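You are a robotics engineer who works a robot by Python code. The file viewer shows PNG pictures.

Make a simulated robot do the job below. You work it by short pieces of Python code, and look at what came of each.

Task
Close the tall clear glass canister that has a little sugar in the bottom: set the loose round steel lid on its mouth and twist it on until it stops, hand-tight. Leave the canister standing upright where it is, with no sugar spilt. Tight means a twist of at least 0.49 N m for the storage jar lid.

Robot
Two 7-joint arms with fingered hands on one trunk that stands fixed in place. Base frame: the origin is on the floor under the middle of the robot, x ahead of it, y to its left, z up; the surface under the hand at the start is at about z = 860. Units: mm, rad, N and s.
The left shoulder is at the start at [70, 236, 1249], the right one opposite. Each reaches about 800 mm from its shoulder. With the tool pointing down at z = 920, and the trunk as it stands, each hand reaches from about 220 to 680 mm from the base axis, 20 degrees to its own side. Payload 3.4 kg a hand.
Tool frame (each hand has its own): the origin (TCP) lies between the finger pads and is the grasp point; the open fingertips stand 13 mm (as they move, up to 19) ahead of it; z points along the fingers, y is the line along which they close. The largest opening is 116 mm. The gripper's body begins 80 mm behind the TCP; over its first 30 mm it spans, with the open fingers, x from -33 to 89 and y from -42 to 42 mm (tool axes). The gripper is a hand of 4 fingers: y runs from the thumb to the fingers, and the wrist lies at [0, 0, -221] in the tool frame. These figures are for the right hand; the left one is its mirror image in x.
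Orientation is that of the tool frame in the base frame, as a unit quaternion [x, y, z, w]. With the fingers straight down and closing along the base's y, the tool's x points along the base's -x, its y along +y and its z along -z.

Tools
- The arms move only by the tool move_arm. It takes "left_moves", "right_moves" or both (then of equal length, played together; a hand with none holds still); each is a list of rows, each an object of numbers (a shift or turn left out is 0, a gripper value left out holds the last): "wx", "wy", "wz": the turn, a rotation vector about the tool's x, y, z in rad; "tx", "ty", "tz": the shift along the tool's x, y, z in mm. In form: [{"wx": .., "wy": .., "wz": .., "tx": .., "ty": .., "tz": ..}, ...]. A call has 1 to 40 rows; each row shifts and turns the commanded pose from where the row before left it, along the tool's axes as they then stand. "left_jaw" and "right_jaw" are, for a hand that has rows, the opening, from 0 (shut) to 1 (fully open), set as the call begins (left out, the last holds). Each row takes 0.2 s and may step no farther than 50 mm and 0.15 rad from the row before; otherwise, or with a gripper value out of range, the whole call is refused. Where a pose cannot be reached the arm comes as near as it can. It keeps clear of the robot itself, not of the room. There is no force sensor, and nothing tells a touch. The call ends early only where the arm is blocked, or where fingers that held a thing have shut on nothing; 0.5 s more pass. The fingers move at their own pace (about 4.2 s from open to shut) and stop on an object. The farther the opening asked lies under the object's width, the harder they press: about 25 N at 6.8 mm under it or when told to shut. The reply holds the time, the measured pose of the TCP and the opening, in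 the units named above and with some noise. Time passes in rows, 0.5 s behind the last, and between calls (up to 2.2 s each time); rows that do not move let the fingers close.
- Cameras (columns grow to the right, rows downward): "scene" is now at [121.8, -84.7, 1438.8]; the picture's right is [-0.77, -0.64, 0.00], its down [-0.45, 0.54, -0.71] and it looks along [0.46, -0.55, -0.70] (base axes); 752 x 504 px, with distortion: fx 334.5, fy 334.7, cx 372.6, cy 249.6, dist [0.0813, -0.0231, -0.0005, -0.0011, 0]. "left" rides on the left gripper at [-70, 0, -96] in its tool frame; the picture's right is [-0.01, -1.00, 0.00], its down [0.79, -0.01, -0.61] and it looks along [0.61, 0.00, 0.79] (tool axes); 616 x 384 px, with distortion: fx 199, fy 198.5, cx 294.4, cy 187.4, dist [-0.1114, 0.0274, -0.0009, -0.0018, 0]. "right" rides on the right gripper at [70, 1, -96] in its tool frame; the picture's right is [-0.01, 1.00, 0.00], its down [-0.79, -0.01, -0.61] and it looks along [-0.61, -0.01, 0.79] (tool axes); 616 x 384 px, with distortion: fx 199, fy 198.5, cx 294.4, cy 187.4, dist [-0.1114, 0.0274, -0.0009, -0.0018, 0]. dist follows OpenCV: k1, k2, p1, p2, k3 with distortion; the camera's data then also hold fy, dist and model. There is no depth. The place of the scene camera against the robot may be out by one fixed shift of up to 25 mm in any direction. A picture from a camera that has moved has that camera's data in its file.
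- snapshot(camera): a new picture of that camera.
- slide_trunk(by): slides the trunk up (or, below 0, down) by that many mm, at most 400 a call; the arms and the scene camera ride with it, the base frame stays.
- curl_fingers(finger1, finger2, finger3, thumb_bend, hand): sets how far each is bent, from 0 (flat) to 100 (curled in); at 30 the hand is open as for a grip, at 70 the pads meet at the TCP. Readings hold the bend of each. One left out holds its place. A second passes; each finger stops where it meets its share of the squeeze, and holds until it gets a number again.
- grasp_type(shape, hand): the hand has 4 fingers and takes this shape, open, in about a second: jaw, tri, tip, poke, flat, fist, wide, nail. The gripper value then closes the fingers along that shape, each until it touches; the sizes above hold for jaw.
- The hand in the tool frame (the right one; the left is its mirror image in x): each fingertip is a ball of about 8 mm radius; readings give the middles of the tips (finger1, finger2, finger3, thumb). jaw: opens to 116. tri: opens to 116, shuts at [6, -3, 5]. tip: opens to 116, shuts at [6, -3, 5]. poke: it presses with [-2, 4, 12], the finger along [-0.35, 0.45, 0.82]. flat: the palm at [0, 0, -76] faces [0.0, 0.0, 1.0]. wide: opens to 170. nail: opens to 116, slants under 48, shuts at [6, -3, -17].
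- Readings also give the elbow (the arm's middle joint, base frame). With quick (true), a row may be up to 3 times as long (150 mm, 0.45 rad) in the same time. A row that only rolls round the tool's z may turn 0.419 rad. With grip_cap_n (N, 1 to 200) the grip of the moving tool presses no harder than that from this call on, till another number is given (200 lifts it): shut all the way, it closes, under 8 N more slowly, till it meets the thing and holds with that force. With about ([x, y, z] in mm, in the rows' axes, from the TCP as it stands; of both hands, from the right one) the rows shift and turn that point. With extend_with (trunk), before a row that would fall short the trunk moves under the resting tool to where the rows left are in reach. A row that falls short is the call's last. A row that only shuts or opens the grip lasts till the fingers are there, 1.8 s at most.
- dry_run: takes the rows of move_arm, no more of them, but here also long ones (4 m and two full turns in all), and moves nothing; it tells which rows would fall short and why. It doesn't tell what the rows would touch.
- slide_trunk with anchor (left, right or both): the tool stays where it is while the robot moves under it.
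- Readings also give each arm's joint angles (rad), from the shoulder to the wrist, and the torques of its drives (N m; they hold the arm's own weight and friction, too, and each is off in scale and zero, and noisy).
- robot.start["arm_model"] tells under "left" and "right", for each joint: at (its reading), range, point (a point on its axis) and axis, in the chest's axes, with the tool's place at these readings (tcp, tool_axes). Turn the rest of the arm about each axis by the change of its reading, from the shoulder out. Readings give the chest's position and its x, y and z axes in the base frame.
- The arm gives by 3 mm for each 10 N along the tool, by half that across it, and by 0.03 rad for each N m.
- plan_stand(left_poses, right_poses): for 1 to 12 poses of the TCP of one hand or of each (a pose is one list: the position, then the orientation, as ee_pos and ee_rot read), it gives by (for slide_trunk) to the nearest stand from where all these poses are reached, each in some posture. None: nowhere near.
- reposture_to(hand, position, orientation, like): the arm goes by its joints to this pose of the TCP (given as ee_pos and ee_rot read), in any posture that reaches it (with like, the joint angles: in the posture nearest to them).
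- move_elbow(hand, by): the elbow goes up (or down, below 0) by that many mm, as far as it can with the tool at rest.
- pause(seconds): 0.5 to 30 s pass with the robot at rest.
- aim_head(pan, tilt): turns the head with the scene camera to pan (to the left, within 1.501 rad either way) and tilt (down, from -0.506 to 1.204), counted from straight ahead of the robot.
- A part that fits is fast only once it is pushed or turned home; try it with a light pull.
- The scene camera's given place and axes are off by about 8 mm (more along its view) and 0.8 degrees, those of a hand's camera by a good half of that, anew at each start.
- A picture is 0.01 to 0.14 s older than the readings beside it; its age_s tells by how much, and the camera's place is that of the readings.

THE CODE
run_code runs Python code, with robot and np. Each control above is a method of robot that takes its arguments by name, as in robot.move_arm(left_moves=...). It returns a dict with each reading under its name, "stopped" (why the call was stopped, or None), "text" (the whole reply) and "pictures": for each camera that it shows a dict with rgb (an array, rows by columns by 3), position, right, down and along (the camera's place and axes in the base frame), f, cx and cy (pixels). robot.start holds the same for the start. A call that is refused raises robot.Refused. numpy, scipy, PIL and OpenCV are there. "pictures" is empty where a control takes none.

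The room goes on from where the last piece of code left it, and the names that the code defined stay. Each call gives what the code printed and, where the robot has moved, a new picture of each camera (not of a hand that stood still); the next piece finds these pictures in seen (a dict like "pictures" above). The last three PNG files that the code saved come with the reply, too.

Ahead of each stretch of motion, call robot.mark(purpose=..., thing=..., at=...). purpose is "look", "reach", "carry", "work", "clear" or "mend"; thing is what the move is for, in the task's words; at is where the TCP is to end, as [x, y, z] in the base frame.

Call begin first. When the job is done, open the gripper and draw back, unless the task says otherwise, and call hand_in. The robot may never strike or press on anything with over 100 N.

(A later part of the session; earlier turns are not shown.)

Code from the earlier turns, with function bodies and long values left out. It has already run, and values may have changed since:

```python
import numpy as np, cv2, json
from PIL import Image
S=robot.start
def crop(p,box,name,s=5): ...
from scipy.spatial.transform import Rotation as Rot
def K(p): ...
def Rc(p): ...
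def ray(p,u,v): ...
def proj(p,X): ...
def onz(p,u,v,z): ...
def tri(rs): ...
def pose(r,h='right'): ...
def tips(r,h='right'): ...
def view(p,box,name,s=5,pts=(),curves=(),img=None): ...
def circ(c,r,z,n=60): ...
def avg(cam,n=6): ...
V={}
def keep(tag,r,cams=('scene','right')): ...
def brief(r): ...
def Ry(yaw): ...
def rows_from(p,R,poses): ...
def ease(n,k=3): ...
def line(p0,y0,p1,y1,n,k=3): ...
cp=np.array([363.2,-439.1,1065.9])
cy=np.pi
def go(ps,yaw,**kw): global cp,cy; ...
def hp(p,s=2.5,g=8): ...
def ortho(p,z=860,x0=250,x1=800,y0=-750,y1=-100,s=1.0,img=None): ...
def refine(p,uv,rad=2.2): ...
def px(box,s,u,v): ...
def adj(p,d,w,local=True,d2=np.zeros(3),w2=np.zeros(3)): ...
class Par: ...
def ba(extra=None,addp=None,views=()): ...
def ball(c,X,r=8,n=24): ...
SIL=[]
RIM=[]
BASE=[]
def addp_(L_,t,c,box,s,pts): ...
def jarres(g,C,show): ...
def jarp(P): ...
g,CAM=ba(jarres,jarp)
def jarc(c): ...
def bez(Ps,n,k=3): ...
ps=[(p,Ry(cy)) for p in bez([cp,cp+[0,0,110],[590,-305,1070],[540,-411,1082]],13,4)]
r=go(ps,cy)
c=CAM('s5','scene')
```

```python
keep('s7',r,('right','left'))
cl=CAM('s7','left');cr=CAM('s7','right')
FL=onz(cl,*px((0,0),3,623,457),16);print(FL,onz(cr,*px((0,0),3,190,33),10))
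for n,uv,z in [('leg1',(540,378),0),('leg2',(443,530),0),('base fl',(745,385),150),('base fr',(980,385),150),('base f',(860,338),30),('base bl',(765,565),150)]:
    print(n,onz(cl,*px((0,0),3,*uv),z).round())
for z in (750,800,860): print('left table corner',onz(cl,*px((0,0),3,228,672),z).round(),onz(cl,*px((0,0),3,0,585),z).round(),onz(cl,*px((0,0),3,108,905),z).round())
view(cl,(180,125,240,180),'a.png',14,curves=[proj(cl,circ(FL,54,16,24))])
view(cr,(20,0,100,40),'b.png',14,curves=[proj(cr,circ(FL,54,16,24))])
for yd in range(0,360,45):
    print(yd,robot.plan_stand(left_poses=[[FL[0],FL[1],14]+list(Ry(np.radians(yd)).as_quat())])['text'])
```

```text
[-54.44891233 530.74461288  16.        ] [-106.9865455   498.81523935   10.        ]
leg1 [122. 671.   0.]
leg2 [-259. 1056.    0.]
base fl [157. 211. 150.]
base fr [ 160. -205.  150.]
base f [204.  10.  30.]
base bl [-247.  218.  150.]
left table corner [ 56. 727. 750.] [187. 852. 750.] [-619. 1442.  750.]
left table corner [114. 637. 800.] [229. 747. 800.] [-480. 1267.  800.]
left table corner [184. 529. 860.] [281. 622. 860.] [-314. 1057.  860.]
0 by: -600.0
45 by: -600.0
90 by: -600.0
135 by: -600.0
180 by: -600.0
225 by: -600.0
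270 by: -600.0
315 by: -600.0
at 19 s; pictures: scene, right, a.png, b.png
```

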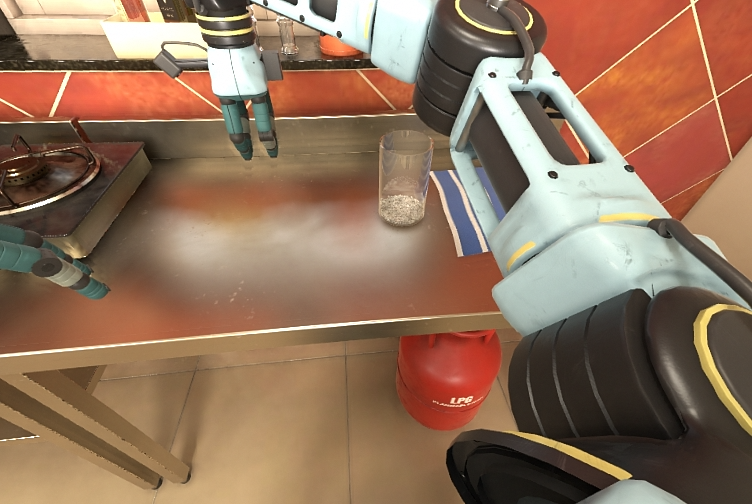

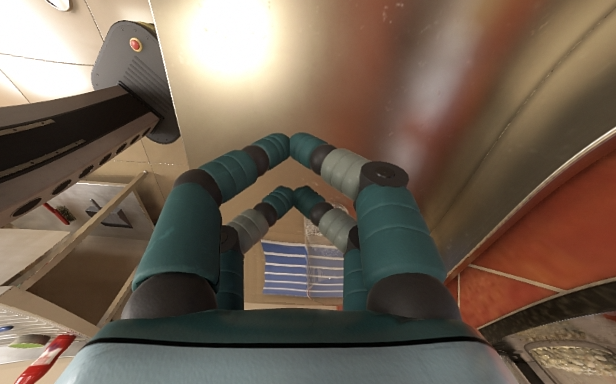

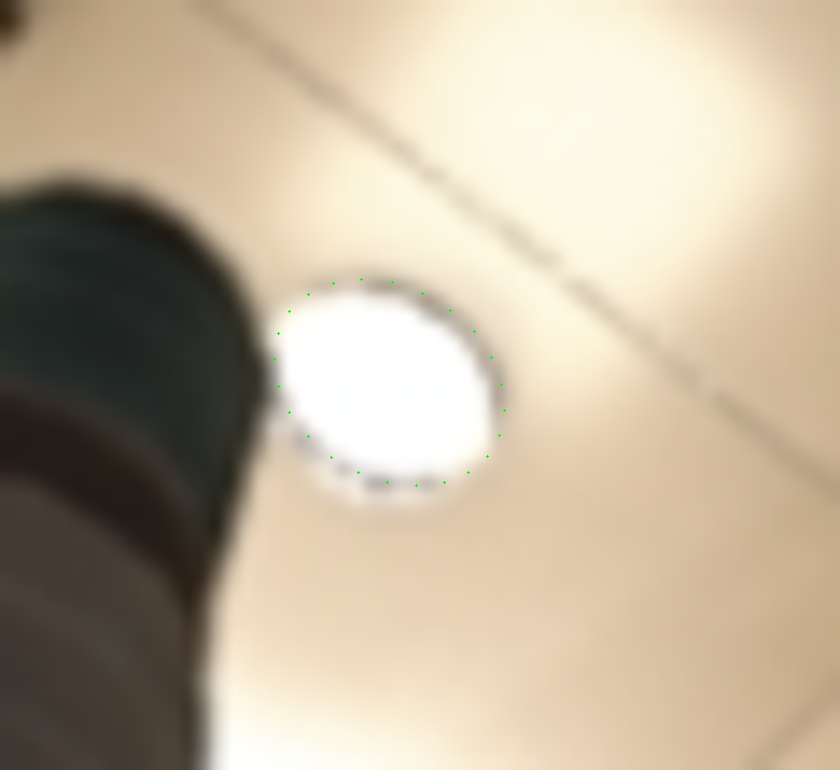

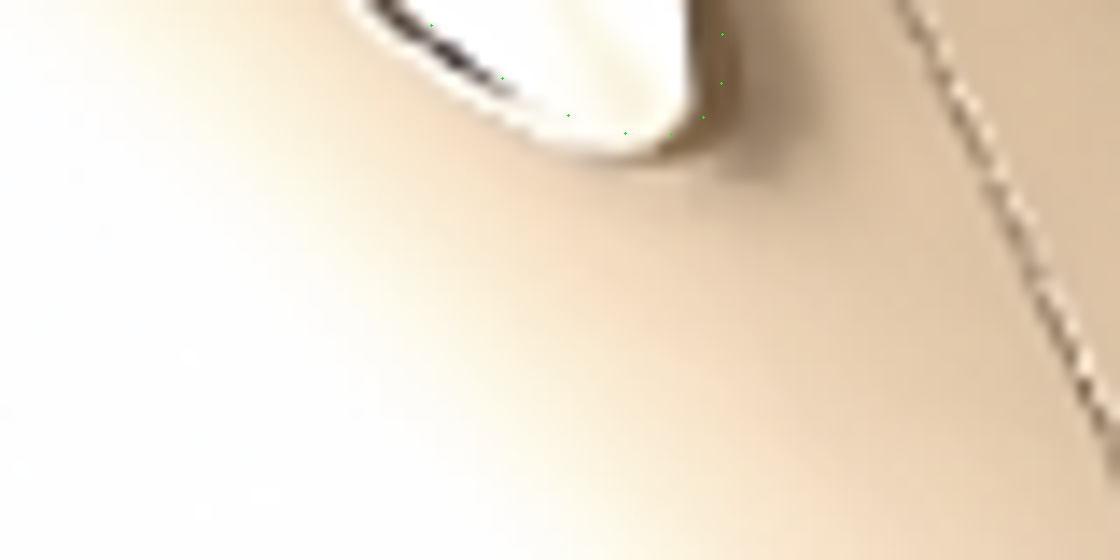

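```python
a=view(V['s0']['left'],(0,0,260,330),'a.png',4);b=view(V['s7']['left'],(0,0,260,330),'a.png',4)
Image.fromarray(np.hstack([a,b])).save('a.png')
a=view(V['s0']['right'],(400,0,616,384),'b.png',4);b=view(V['s1']['right'],(400,0,616,384),'b.png',4)
Image.fromarray(np.hstack([a,b])).save('b.png')
def ortho2(p,z,x0=-1000,x1=1200,y0=-1000,y1=1400,s=.35):
    xs=np.arange(x0,x1,1/s);ys=np.arange(y1,y0,-1/s);X,Y=np.meshgrid(xs,ys)
    W=np.c_[X.ravel(),Y.ravel(),np.full(X.size,z)]
    uv=proj(p,W); uv[((W-p['position'])@p['along'])<50]=-10; uv=uv.reshape(*X.shape,2).astype(np.float32)
    im=cv2.remap(p['rgb'],uv[...,0],uv[...,1],cv2.INTER_CUBIC)
    for x in range(x0,x1,200):
        for y in range(y0,y1,200): cv2.circle(im,(int((x-x0)*s),int((y1-y)*s)),4 if x==0 and y==0 else 1,(0,0,255),-1)
    return im
Image.fromarray(np.hstack([ortho2(cl,0),ortho2(CAM('s0','right'),0),ortho2(CAM('s1','scene'),0)])).save('c.png')
```

```text
at 19 s; pictures: b.png
```

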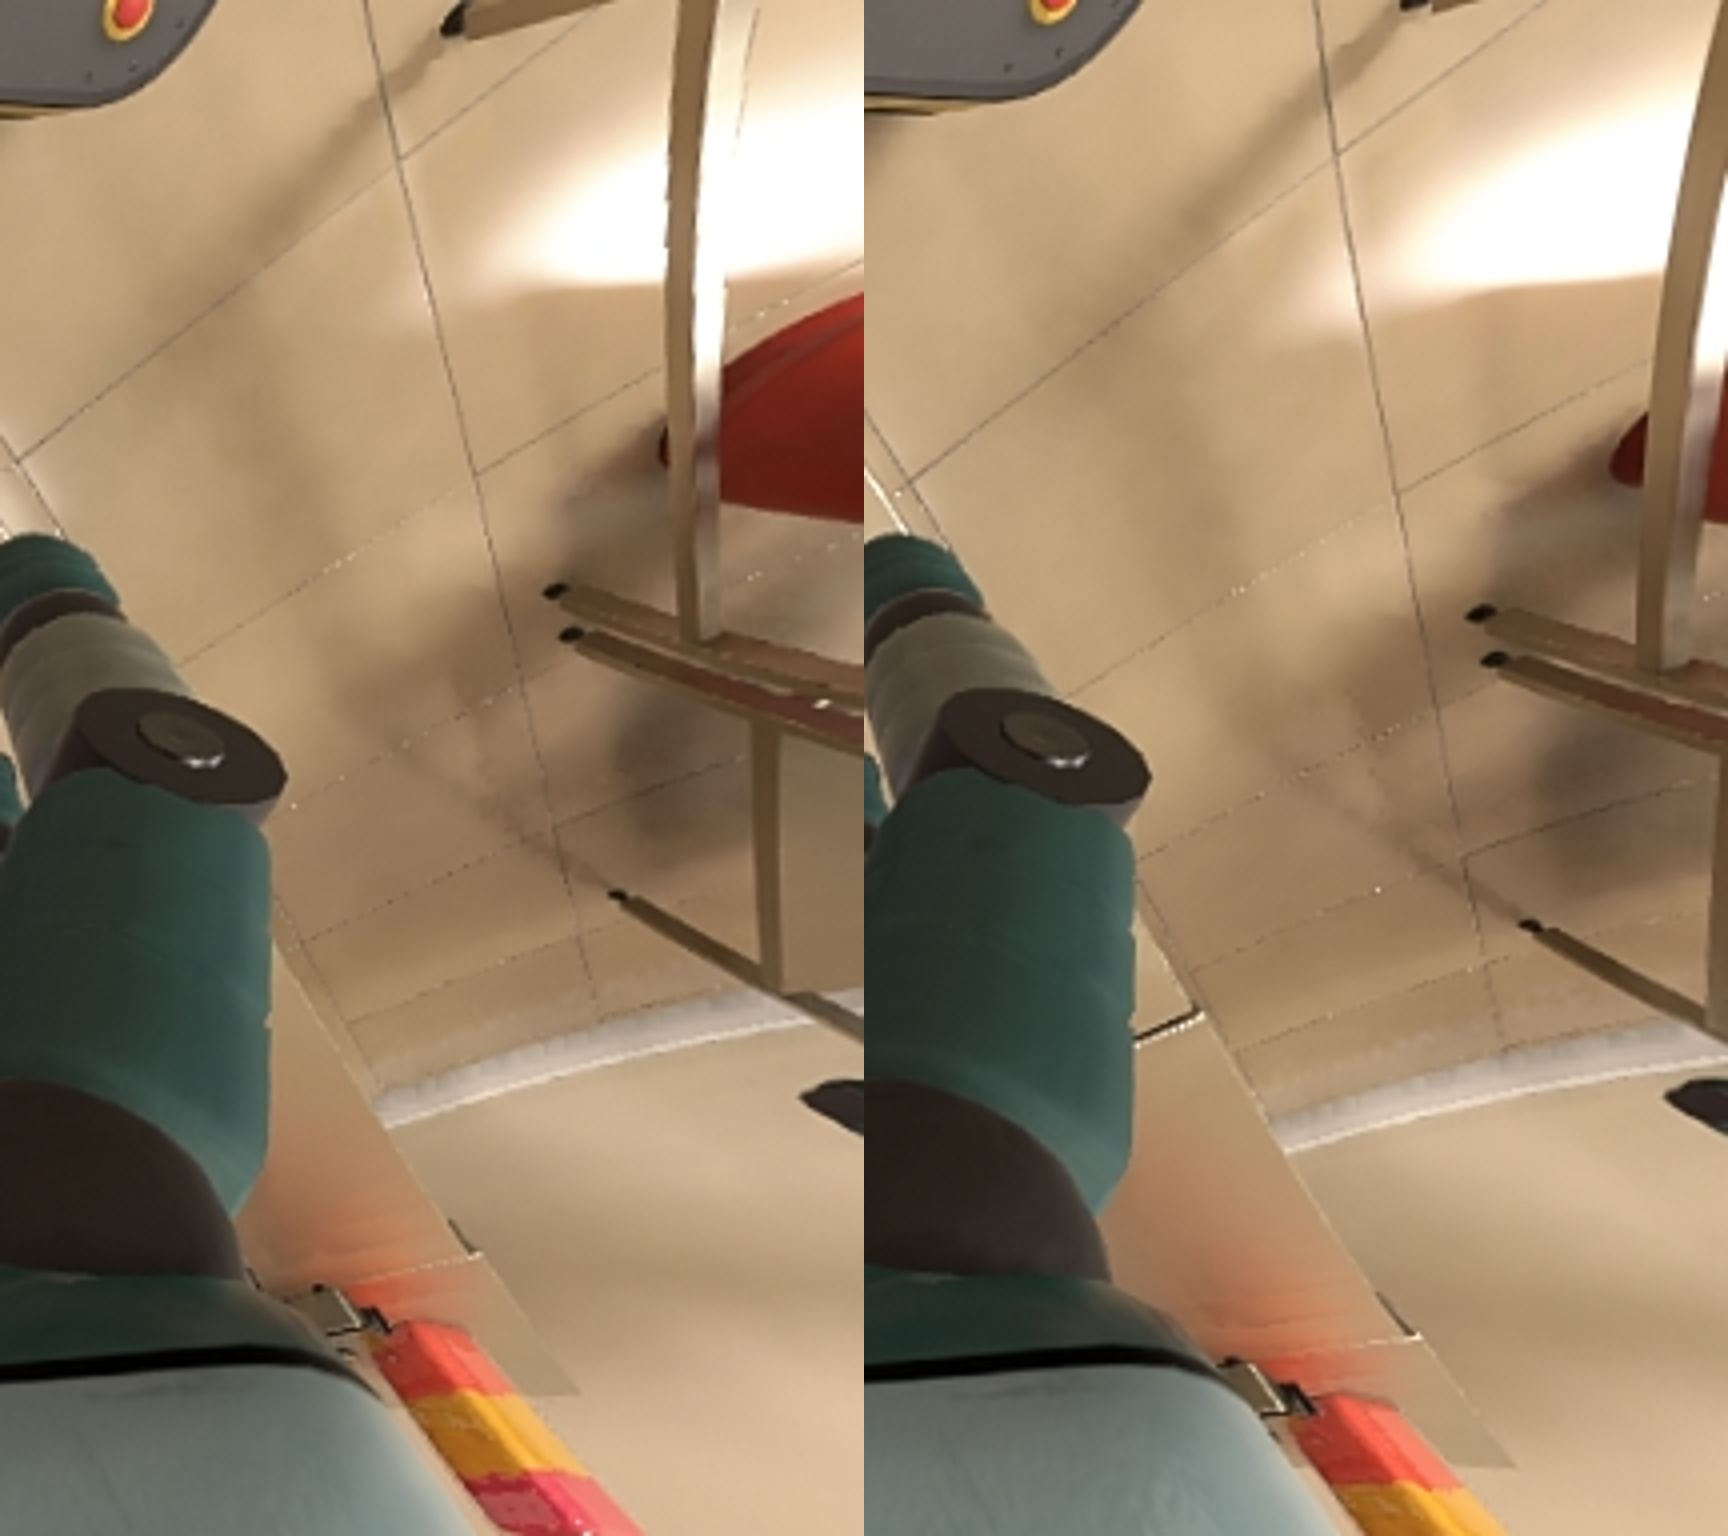

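View /workdir/runs/start0/a.png

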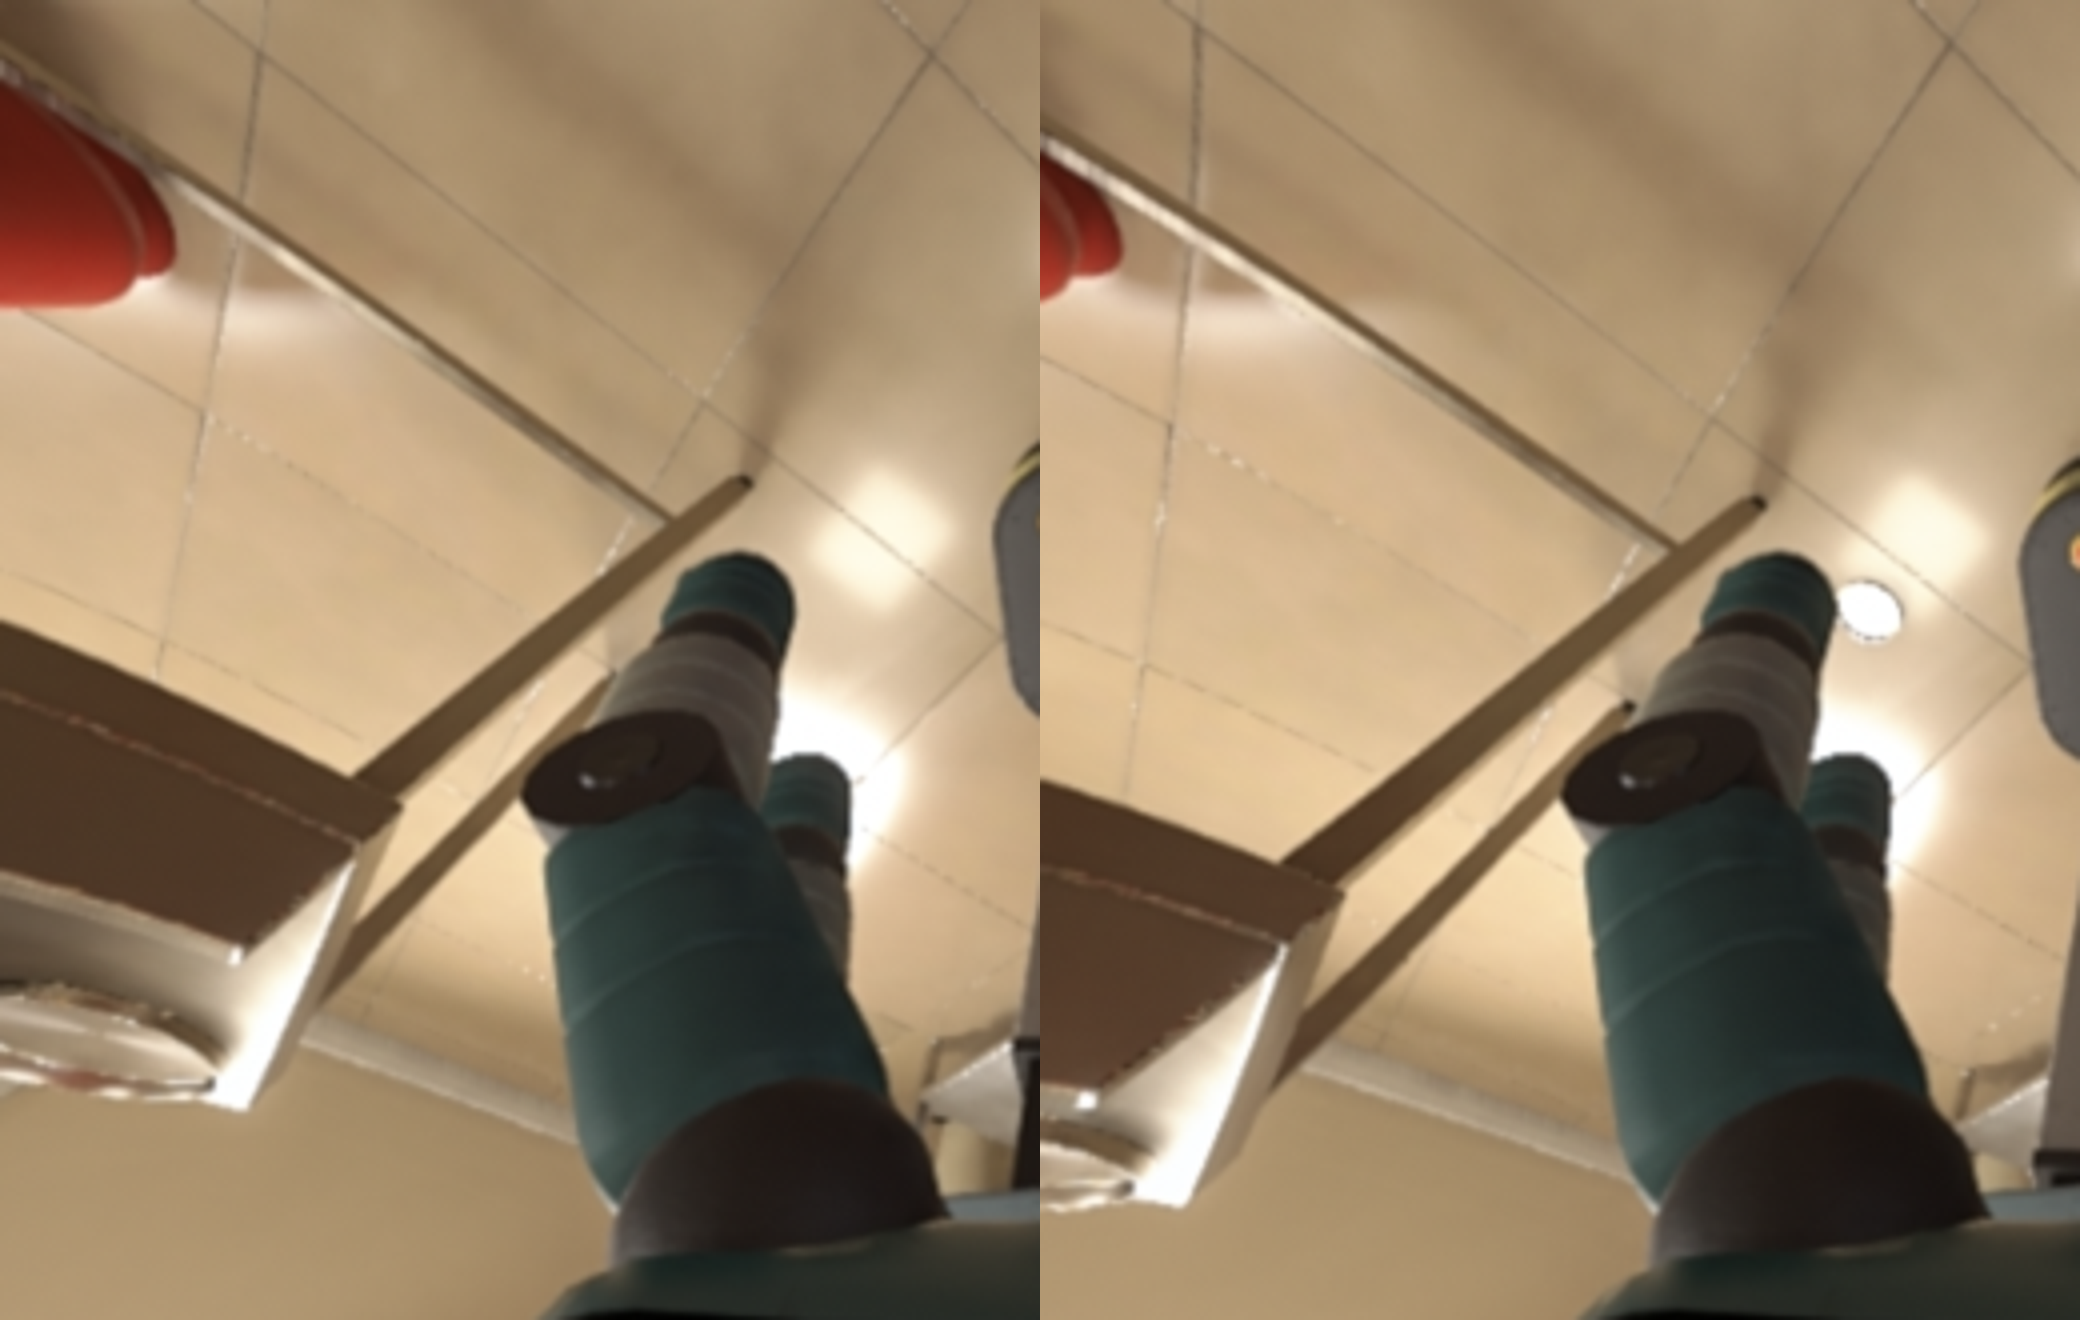

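View /workdir/runs/start0/c.png

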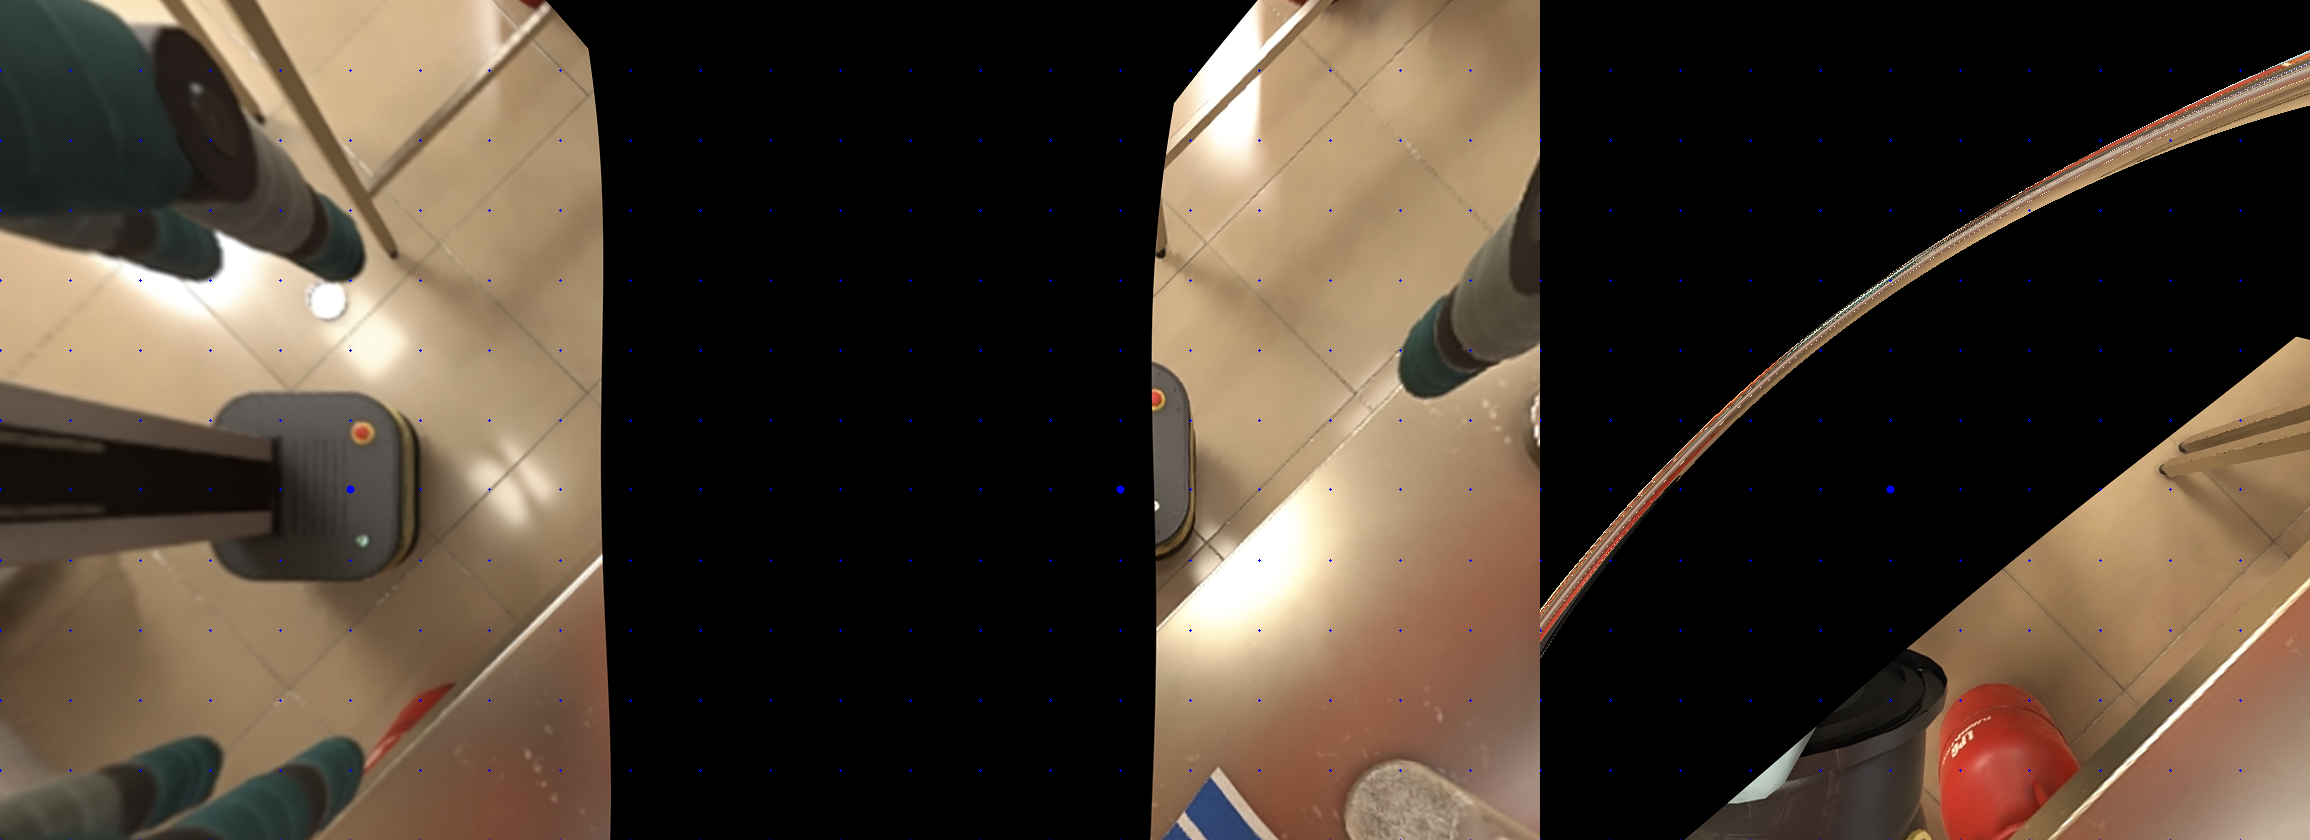

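```python
AM=S['arm_model']
def fk(h,q,chest=np.array([3.,-2,1149])):
    m=AM[h];R=np.eye(3);t=np.zeros(3);P=[];A=[]
    for i in range(7):
        p=R@np.array(m['point'][i])+t;a=R@np.array(m['axis'][i]);a/=np.linalg.norm(a);P.append(p);A.append(a)
        Ri=Rot.from_rotvec(a*(q[i]-m['at'][i])).as_matrix();R=Ri@R;t=Ri@(t-p)+p
    return R@np.array(m['tcp'])+t+chest,Rot.from_matrix(R@np.array(m['tool_axes']).T),np.array(P)+chest,np.array(A)
def jac(h,q):
    p,R,P,A=fk(h,q);return np.vstack([np.cross(A,p-P).T/1000,A.T])
def ik(h,q,p,R,chest=np.array([3.,-2,1149]),it=30):
    q=np.array(q,float);rg=np.array(AM[h]['range'])
    for _ in range(it):
        p0,R0,_,_=fk(h,q,chest);e=np.r_[(p-p0)/1000,(R*R0.inv()).as_rotvec()]
        if np.linalg.norm(e)<1e-5:break
        J=jac(h,q);d=J.T@np.linalg.solve(J@J.T+1e-5*np.eye(6),e);q=np.clip(q+d*min(1,.3/np.abs(d).max()),rg[:,0],rg[:,1])
    return q,np.linalg.norm(e)
for h in('left','right'):
    p,R,P,A=fk(h,r[h+'_joint angles'],np.array(r['chest position']));print(h,p.round(1),r[h+'_ee_pos'],P[3].round(),r[h+'_elbow'])
c=CAM('s1','scene')
for uv in[(0,853),(600,812),(1190,752)]:
    X=onz(c,*px((130,60),3,*uv),859);print('counter edge',X.round(),X[0]-X[1])
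c0=CAM('s0','left')
print('left table corner low',tri([ray(c0,*px((0,0),4,402,806)),ray(cl,*px((0,0),4,305,895))]))
print('left table corner top',tri([ray(c0,*px((0,0),4,360,846)),ray(cl,*px((0,0),4,250,944))]))
print('estop',tri([ray(cl,*px((0,0),3,788,413)),ray(cr,*px((0,0),3,405,133))]))
def clr(h,q,chest=np.array([3.,-2,1149])):
    # plan-view clearances (mm) to counter and left table
    p,R,P,A=fk(h,q,chest);cam=p+R.apply([80 if h=='right' else -80,0,-105])
    B=[(P[1],95),(P[2],70),((P[2]+P[3])/2,60),(P[3],78),(P[4],55),(P[5],60),(p,78),(cam,30)]
    def dl(X):
        u=((X[0]-112)+(X[1]-640))/1.414;v=(-(X[0]-112)+(X[1]-640))/1.414;return np.hypot(min(u,0),min(v,0))
    return round(min((642-(X[0]-X[1]))/1.414-a for X,a in B)),round(min(dl(X)-a for X,a in B))
qL=np.array(r['left_joint angles']);qR=np.array(r['right_joint angles'])
pL,RL=pose(r,'left');pR,RR=pose(r)
N=24
pathL=bez([pL,[480,200,950],[280,460,700],[-55,520,680]],N,4)
for dy in(0,.8,1.6,2.4):
    q=qL.copy();mn=[]
    for p,s in zip(pathL,ease(N,4)):
        q,e=ik('left',q,p,Ry(np.pi+dy*s));mn.append(clr('left',q))
    print(dy,q.round(2),e,fk('left',q)[2][3].round(),np.min(mn,0),mn[-1])
pathR=bez([pR,[520,-250,1100],[390,-10,1130]],N,4)
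q=qR.copy()
for p in pathR: q,e=ik('right',q,p,RR)
print(q.round(2),fk('right',q)[2][3].round(),clr('right',q))
```

```text
left [ 471.4  -27.8 1072.6] [473.4, -28.5, 1072.0] [ 300.  225. 1298.] [298.2, 223.5, 1298.5]
right [ 562.1 -355.5 1073.4] [563.7, -357.8, 1070.8] [ 270. -411. 1221.] [268.1, -411.8, 1221.0]
counter edge [579. -80. 859.] 659.2338967015485
counter edge [ 365. -281.  859.] 645.9899239364102
counter edge [ 144. -514.  859.] 657.7856844354818
left table corner low (array([136.83927584, 603.15639421, 818.07495703]), [np.float64(0.2916378539032529), np.float64(0.29163785390339747)])
left table corner top (array([126.19369195, 617.27719899, 854.46668245]), [np.float64(0.15540913661505132), np.float64(0.15540913661514758)])
estop (array([146.50085295, 120.82002245, 256.81721686]), [np.float64(2.9149243796012296), np.float64(2.9149243796011572)])
0 [ 1.39  2.57 -2.51  1.84 -1.73  0.54 -2.29] 9.789956867760034e-06 [-151.  399. 1165.] [19 53] (476, 118)
0.8 [ 1.39  2.57 -2.51  1.84 -1.73  0.54 -1.49] 7.79054947528047e-06 [-151.  399. 1165.] [20 53] (476, 93)
1.6 [ 1.39  2.57 -2.51  1.84 -1.73  0.54 -0.69] 8.412216552789806e-06 [-151.  399. 1165.] [20 53] (476, 118)
2.4 [ 1.39  2.57 -2.51  1.84 -1.73  0.54  0.11] 9.049433516919519e-06 [-151.  399. 1165.] [21 53] (476, 125)
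[ 2.11  0.32 -1.54  1.62 -1.04  1.73 -1.1 ] [ 300. -296. 1288.] (-45, 629)
at 19 s; pictures: none, as the robot has not moved
```

```python
def clr(h,q,chest=np.array([3.,-2,1149]),use_z=False):
    p,R,P,A=fk(h,q,chest);cam=p+R.apply([80 if h=='right' else -80,0,-105])
    B=[(P[1],95),(P[2],70),((P[2]+P[3])/2,60),(P[3],78),(P[4],55),(P[5],60),(p,78),(cam,30)]
    def dl(X):
        u=((X[0]-120)+(X[1]-615))/1.414;v=(-(X[0]-120)+(X[1]-615))/1.414;return np.linalg.norm([min(u,0),min(v,0),max(X[2]-930,0)*use_z])
    def dc(X):
        d=(642-(X[0]-X[1]))/1.414
        return np.hypot(max(d,0),max(X[2]-862,0)) if use_z else d
    return round(min(dc(X)-a for X,a in B)),round(min(dl(X)-a for X,a in B))
def family(h,q,p,R,chest=np.array([3.,-2,1149]),st=.25,n=30):
    q,e=ik(h,q,p,R,chest,200);out=[q];rg=np.array(AM[h]['range'])
    if e>1e-3: return []
    for sg in(1,-1):
        x=q.copy();v=np.linalg.svd(jac(h,q))[2][-1]*sg;L_=[]
        for _ in range(n):
            v2=np.linalg.svd(jac(h,x))[2][-1];v=v2*np.sign(v2@v);x2=x+st*v
            if (x2<rg[:,0]).any() or (x2>rg[:,1]).any():break
            x,e=ik(h,x2,p,R,chest);L_.append(x)
        out=out+L_ if sg>0 else L_[::-1]+out
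    return out
def marg(h,q): rg=np.array(AM[h]['range']);return min((q-rg[:,0]).min(),(rg[:,1]-q).min())
def show(h,q0,fam):
    for q in fam:
        path=[q0+(q-q0)*s for s in np.linspace(0,1,15)];T=np.array([fk(h,x)[0] for x in path]);d=T[-1]-T[0];d/=np.linalg.norm(d)
        print(q.round(2),'el',fk(h,q)[2][3].round(),'m %.2f'%marg(h,q),clr(h,q),'path',np.min([clr(h,x,use_z=True) for x in path],0),'dev',np.linalg.norm(np.cross(T-T[0],d),axis=1).max().round())
print('left');show('left',qL,family('left',[1.,1.9,-2,1.5,-1.5,.5,-.5],np.array([-58,530,700]),Ry(np.pi+1.6),st=.35))
print('right');show('right',qR,family('right',qR,np.array([390,20,1130]),Ry(np.radians(110)),st=.2))
```

```text
left
[ 1.21  2.46 -2.47  1.85 -1.53  0.42 -0.75] el [-126.  422. 1198.] m 0.09 (476, 101) path [126 -21] dev 297.0
[ 1.07  2.33 -2.49  1.85 -1.33  0.26 -0.81] el [ -94.  447. 1213.] m 0.08 (476, 101) path [111 -11] dev 285.0
[ 0.97  2.24 -2.48  1.85 -1.1   0.17 -0.97] el [ -72.  461. 1218.] m 0.08 (476, 101) path [102  -2] dev 272.0
[ 0.91  2.19 -2.47  1.85 -0.84  0.13 -1.18] el [ -58.  469. 1220.] m 0.09 (476, 101) path [97  4] dev 261.0
[ 0.86  2.16 -2.47  1.85 -0.59  0.1  -1.41] el [ -50.  473. 1221.] m 0.10 (476, 101) path [95 10] dev 254.0
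[ 0.83  2.14 -2.46  1.85 -0.33  0.09 -1.65] el [ -43.  476. 1221.] m 0.11 (476, 101) path [95 13] dev 247.0
[ 0.8   2.12 -2.45  1.85 -0.07  0.09 -1.88] el [ -38.  479. 1221.] m 0.12 (476, 101) path [95 16] dev 242.0
[ 0.78  2.11 -2.44  1.85  0.18  0.09 -2.12] el [ -32.  481. 1221.] m 0.13 (476, 101) path [95 19] dev 238.0
[ 0.74  2.09 -2.43  1.85  0.43  0.1  -2.36] el [ -26.  483. 1221.] m 0.14 (476, 101) path [96 20] dev 238.0
[ 0.7   2.06 -2.41  1.85  0.69  0.11 -2.59] el [ -19.  486. 1221.] m 0.15 (476, 101) path [96 22] dev 238.0
[ 0.64  2.03 -2.38  1.85  0.94  0.14 -2.81] el [  -8.  490. 1220.] m 0.18 (476, 101) path [96 26] dev 237.0
right
[ 2.95 -0.26 -2.56  1.53  0.12  1.31 -2.9 ] el [ 142. -150. 1401.] m 0.00 (114, 544) path [136 605] dev 72.0
[ 2.9  -0.18 -2.48  1.53 -0.01  1.31 -2.81] el [ 156. -169. 1402.] m 0.07 (114, 544) path [136 605] dev 74.0
[ 2.83 -0.11 -2.4   1.53 -0.13  1.32 -2.72] el [ 172. -187. 1400.] m 0.13 (114, 544) path [136 605] dev 76.0
[ 2.76 -0.04 -2.31  1.53 -0.25  1.33 -2.63] el [ 188. -204. 1396.] m 0.20 (99, 544) path [136 605] dev 77.0
[ 2.69  0.02 -2.22  1.53 -0.37  1.36 -2.54] el [ 205. -219. 1389.] m 0.28 (76, 544) path [136 605] dev 78.0
[ 2.61  0.08 -2.13  1.53 -0.49  1.4  -2.46] el [ 222. -233. 1379.] m 0.36 (55, 544) path [136 605] dev 77.0
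[ 2.53  0.12 -2.03  1.53 -0.6   1.44 -2.39] el [ 238. -244. 1367.] m 0.44 (35, 544) path [136 605] dev 76.0
[ 2.44  0.16 -1.92  1.53 -0.71  1.5  -2.32] el [ 255. -253. 1353.] m 0.51 (17, 544) path [136 605] dev 73.0
[ 2.34  0.19 -1.81  1.53 -0.81  1.56 -2.25] el [ 271. -260. 1336.] m 0.45 (1, 544) path [136 605] dev 70.0
[ 2.25  0.21 -1.7   1.53 -0.91  1.62 -2.2 ] el [ 286. -264. 1318.] m 0.38 (-13, 544) path [136 605] dev 67.0
[ 2.15  0.22 -1.59  1.53 -1.01  1.7  -2.15] el [ 299. -266. 1299.] m 0.31 (-24, 544) path [136 605] dev 63.0
[ 2.05  0.21 -1.47  1.53 -1.1   1.77 -2.1 ] el [ 312. -265. 1278.] m 0.23 (-32, 544) path [136 605] dev 60.0
[ 1.95  0.2  -1.36  1.53 -1.2   1.85 -2.06] el [ 322. -262. 1257.] m 0.15 (-37, 544) path [136 605] dev 57.0
[ 1.85  0.17 -1.25  1.53 -1.29  1.94 -2.03] el [ 331. -255. 1235.] m 0.07 (-39, 544) path [136 605] dev 54.0
at 19 s; pictures: none, as the robot has not moved
```

```python
N=26
yL=np.pi+.4
pathL=bez([pL,[430,230,930],[200,380,730],[-58,525,712]],N,5)
psL=[(p,Ry(np.pi+.4*s)) for p,s in zip(pathL,ease(N,5))]
psR=[(p,Ry(cy)) for p in bez([pR,[520,-250,1100],[375,30,1130]],N,5)]
q=qL.copy();mn=[]
for p,R in psL: q,e=ik('left',q,p,R);mn.append(clr('left',q,use_z=True))
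print(np.array(mn).T)
d=robot.dry_run(left_moves=rows_from(pL,RL,psL),right_moves=rows_from(pR,RR,psR));print(d['text'])
def brief2(r,hs=('left','right')):
    print('t',r['time'],'stop',r['stopped'],'chest',r['chest position'])
    for h in hs:
        p,R=pose(r,h);x=R.apply([1,0,0])
        print(h,p,'yaw %.4f'%np.arctan2(x[1],x[0]),'z',R.apply([0,0,1]).round(4),'gap',r[h+'_finger_gap'],'el',r[h+'_elbow'],'clr',clr(h,r[h+'_joint angles'],np.array(r['chest position'])))
        print('   q',r[h+'_joint angles'],'tau',r[h+'_joint torques']);print('   tips',r[h+'_fingertips'],r[h+'_bend'])
if 'every row' in d['text'] and np.min(mn)>35:
    robot.mark(purpose='mend',thing='round steel lid',at=[-58,533,13])
    r=robot.move_arm(left_moves=rows_from(pL,RL,psL),right_moves=rows_from(pR,RR,psR),left_jaw=1.0,right_jaw=1.0)
    CMD={'left':psL[-1],'right':psR[-1]}
    brief2(r);keep('f0',r,('left',))
```

```text
[[153 152 152 154 163 177 197 221 248 278 310 345 380 418 459 495 524 544
  544 544 544 544 544 544 544 544]
 [345 345 345 345 345 345 345 345 322 294 252 193 149 141 155 177 160 135
  113  97  89  77  74  79  83  85]]
left hand would fall short: row 14, 15, 16, 17, 18, 19 (row 14: joint 4 at its end (1 is at the shoulder); short by 29.0 mm and 0.017 rad; another posture of the arm reaches the last pose; with extend_with the robot looks for a place from which the rows are in reach)
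left fingertips at the last pose, as now bent (base frame): [[-68.0, 593.0, 706.0], [-103.0, 578.0, 706.0], [-51.0, 457.0, 706.0], [-16.0, 472.0, 706.0]]
right fingertips at the last pose, as now bent (base frame): [[392.0, 43.0, 1123.0], [368.0, 14.0, 1123.0], [359.0, 21.0, 1123.0], [382.0, 52.0, 1124.0]]
at 19 s; pictures: scene
```

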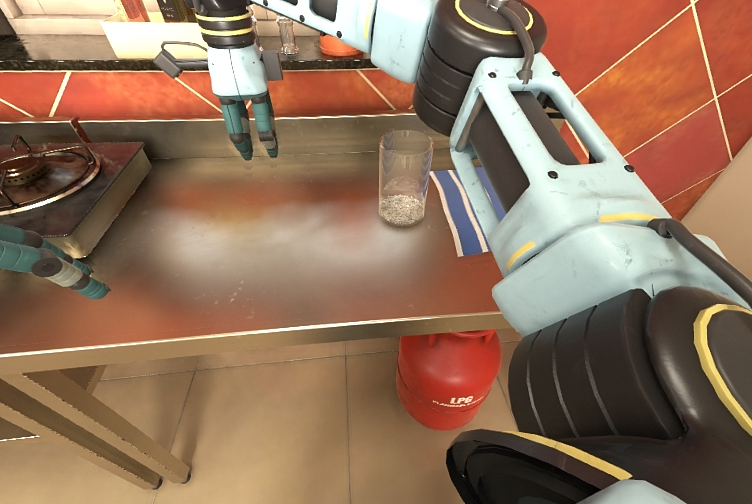

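```python
N=28
pathL=bez([pL,[480,230,790],[220,390,690],[-58,525,712]],N,5)
psL=[(p,Ry(np.pi+.4*s)) for p,s in zip(pathL,ease(N,5))]
psR=[(p,Ry(cy)) for p in bez([pR,[520,-250,1100],[375,30,1130]],N,5)]
q=qL.copy();mn=[]
for p,R in psL: q,e=ik('left',q,p,R);mn.append(clr('left',q,use_z=True))
print(np.array(mn).T)
d=robot.dry_run(left_moves=rows_from(pL,RL,psL),right_moves=rows_from(pR,RR,psR));print(d['text'])
if 'every row' in d['text'] and np.min(mn)>35:
    robot.mark(purpose='mend',thing='round steel lid',at=[-58,533,13])
    r=robot.move_arm(left_moves=rows_from(pL,RL,psL),right_moves=rows_from(pR,RR,psR),left_jaw=1.0,right_jaw=1.0)
    CMD={'left':psL[-1],'right':psR[-1]}
    brief2(r);keep('f0',r,('left',))
```

```text
[[151 144 136 129 126 130 143 162 187 216 247 280 314 348 384 420 456 493
  530 544 544 544 544 544 544 544 544 544]
 [345 345 345 345 345 345 345 345 345 337 317 280 234 192 160 147 136 145
  148 122 101  88  83  72  72  78  83  85]]
every row is in reach
left fingertips at the last pose, as now bent (base frame): [[-67.0, 594.0, 705.0], [-102.0, 579.0, 705.0], [-50.0, 457.0, 705.0], [-15.0, 472.0, 705.0]]
right fingertips at the last pose, as now bent (base frame): [[392.0, 43.0, 1123.0], [368.0, 14.0, 1123.0], [359.0, 21.0, 1123.0], [382.0, 52.0, 1124.0]]
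t 26.2 stop None chest [0.4, 1.1, 1148.6]
left [-57.5 525.  710.3] yaw -2.7492 z [ 2.e-03  4.e-04 -1.e+00] gap 116.1 el [-90.2, 444.6, 1227.2] clr (481, 86)
   q [0.988, 2.334, -2.452, 1.909, -1.312, 0.23, -2.021] tau [-7.64, 4.71, 0.8, -0.39, -0.07, 0.0, -0.03]
   tips [[-19.4, 65.9, 5.4], [18.1, 65.9, 4.7], [18.3, -65.4, 4.7], [-18.9, -66.0, 5.5]] [30.0, 30.0, 30.0, 30.0]
right [ 376.1   31.5 1128.2] yaw 0.8736 z [ 0.0017 -0.0036 -1.    ] gap 116.0 el [304.3, -258.0, 1288.5] clr (-19, 556)
   q [2.108, 0.19, -1.52, 1.552, -1.044, 1.724, -1.03] tau [10.4, 1.41, 7.13, -2.62, -0.04, -0.41, -0.01]
   tips [[19.1, 66.5, 5.1], [-19.1, 66.1, 5.6], [-19.2, -66.2, 5.0], [19.4, -65.6, 4.7]] [30.0, 30.0, 30.0, 25.0]
at 26 s; pictures: scene, right, left
```

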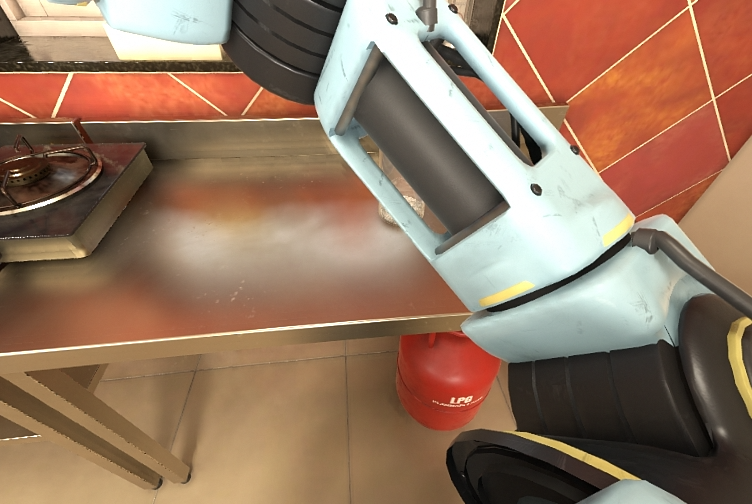

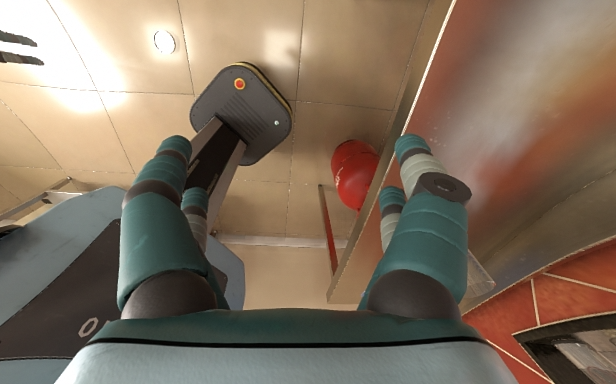

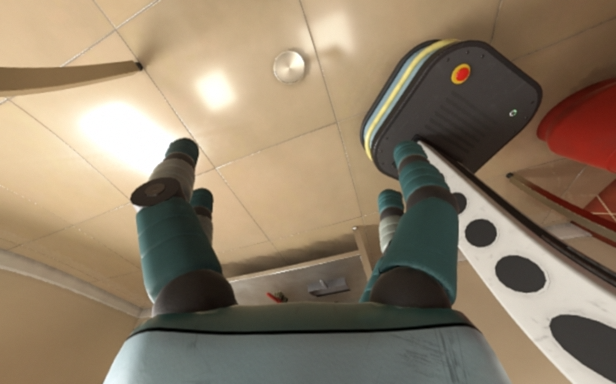

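```python
r=robot.move_elbow(hand='right',by=102);brief2(r);print(r['text'][-200:])
c=CAM('f0','left');FL=onz(c,289,66.5,10);print(FL)
view(c,(255,35,325,100),'a.png',12,curves=[proj(c,circ(FL,54,16,24))]);
```

```text
t 27.5 stop None chest [-0.0, 1.2, 1147.1]
left [-58.  525.4 710.7] yaw -2.7492 z [ 0.0024 -0.0016 -1.    ] gap 116.1 el [-89.3, 444.9, 1227.3] clr (481, 86)
   q [0.988, 2.337, -2.45, 1.911, -1.312, 0.234, -2.021] tau [-7.77, 4.52, 0.71, -0.34, -0.21, -0.15, 0.06]
   tips [[-19.4, 65.9, 5.4], [18.1, 65.9, 4.7], [18.3, -65.4, 4.7], [-18.9, -66.0, 5.5]] [30.0, 30.0, 30.0, 30.0]
right [ 375.1   32.1 1128. ] yaw 0.8736 z [ 0.0017 -0.0036 -1.    ] gap 116.0 el [198.1, -212.7, 1390.9] clr (87, 557)
   q [2.707, 0.012, -2.187, 1.552, -0.372, 1.353, -1.456] tau [8.57, 4.12, 3.58, -4.57, -0.04, -0.42, 0.04]
   tips [[19.1, 66.5, 5.1], [-19.1, 66.1, 5.6], [-19.2, -66.2, 5.0], [19.4, -65.6, 4.7]] [30.0, 30.0, 30.0, 25.0]
 1390.9]
trunk travel left (down, up): [-655.0, 285.0]
chest position: [-0.0, 1.2, 1147.1]
chest axes: [[1.0, 0.0, 0.0001], [0.0, 1.0, -0.0022], [-0.0001, 0.0022, 1.0]]
head pan, tilt: [-0.876, 0.775]
[-63.48023492 541.20603476  10.        ]
at 27 s; pictures: scene, a.png
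```

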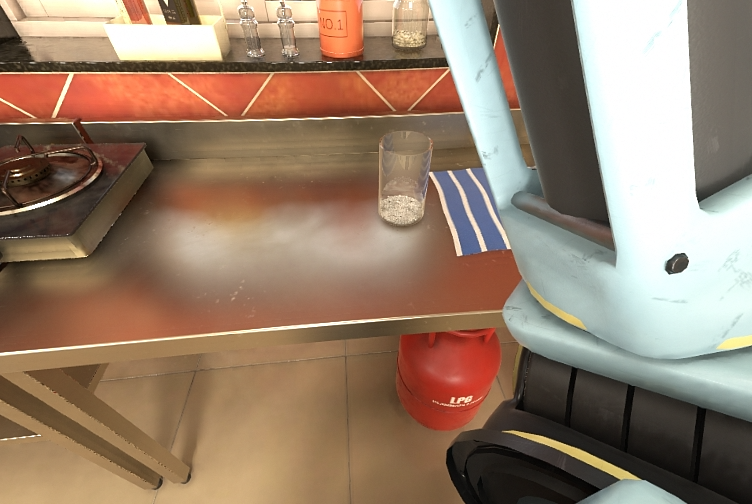

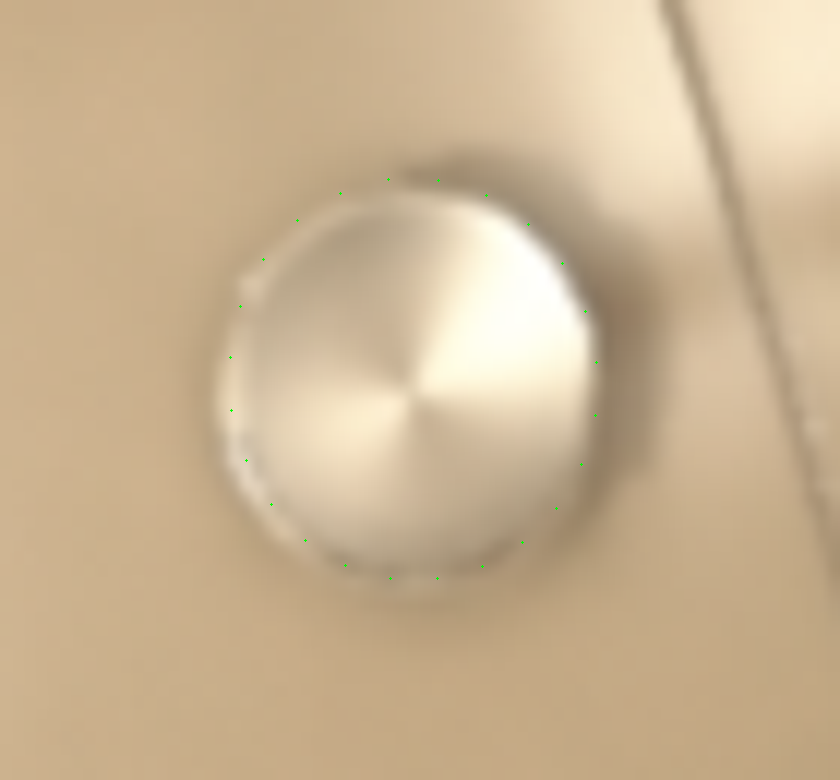

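```python
r=robot.slide_trunk(by=-400);brief2(r);keep('f1',r,('left',))
if not r['stopped']:
    r=robot.slide_trunk(by=-200);brief2(r);keep('f2',r,('left',))
    c=CAM('f2','left');view(c,(130,0,480,300),'a.png',4,curves=[proj(c,circ(FL,54,16,24))]);
```

```text
t 32.9 stop None chest [0.4, 1.8, 747.8]
left [-58.2 525.5 309.8] yaw -2.7472 z [ 2.e-03  4.e-04 -1.e+00] gap 116.1 el [-90.4, 445.6, 827.7] clr (481, 85)
   q [0.991, 2.335, -2.452, 1.908, -1.311, 0.234, -2.023] tau [-7.6, 4.18, 0.52, -0.6, -0.2, -0.09, 0.1]
   tips [[-19.4, 65.9, 5.4], [18.1, 65.9, 4.7], [18.3, -65.4, 4.7], [-18.9, -66.0, 5.5]] [30.0, 30.0, 30.0, 30.0]
right [377.1  31.6 728.8] yaw 0.8736 z [ 0.0017 -0.0036 -1.    ] gap 116.0 el [199.0, -211.6, 987.3] clr (88, 555)
   q [2.71, 0.009, -2.189, 1.55, -0.367, 1.353, -1.457] tau [7.83, 4.25, 3.86, -4.5, -0.06, -0.48, 0.03]
   tips [[19.1, 66.5, 5.1], [-19.1, 66.1, 5.6], [-19.2, -66.2, 5.0], [19.4, -65.6, 4.7]] [30.0, 30.0, 30.0, 25.0]
t 35.7 stop None chest [-0.2, 2.0, 548.5]
left [-57.7 524.7 111. ] yaw -2.7492 z [ 2.e-03  4.e-04 -1.e+00] gap 116.1 el [-89.4, 445.1, 623.9] clr (482, 85)
   q [0.991, 2.34, -2.447, 1.909, -1.319, 0.241, -2.018] tau [-7.22, 4.02, 0.43, -0.59, -0.12, -0.14, 0.04]
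   tips [[-19.4, 65.9, 5.4], [18.1, 65.9, 4.7], [18.3, -65.4, 4.7], [-18.9, -66.0, 5.5]] [30.0, 30.0, 30.0, 30.0]
right [376.9  32.7 527.9] yaw 0.8736 z [ 0.0017 -0.0036 -1.    ] gap 116.0 el [200.5, -215.0, 789.6] clr (88, 555)
   q [2.707, 0.009, -2.187, 1.546, -0.368, 1.354, -1.456] tau [7.79, 3.92, 3.62, -4.39, -0.04, -0.49, 0.0]
   tips [[19.1, 66.5, 5.1], [-19.1, 66.1, 5.6], [-19.2, -66.2, 5.0], [19.4, -65.6, 4.7]] [30.0, 30.0, 30.0, 25.0]
at 36 s; pictures: scene, right, left, a.png
```

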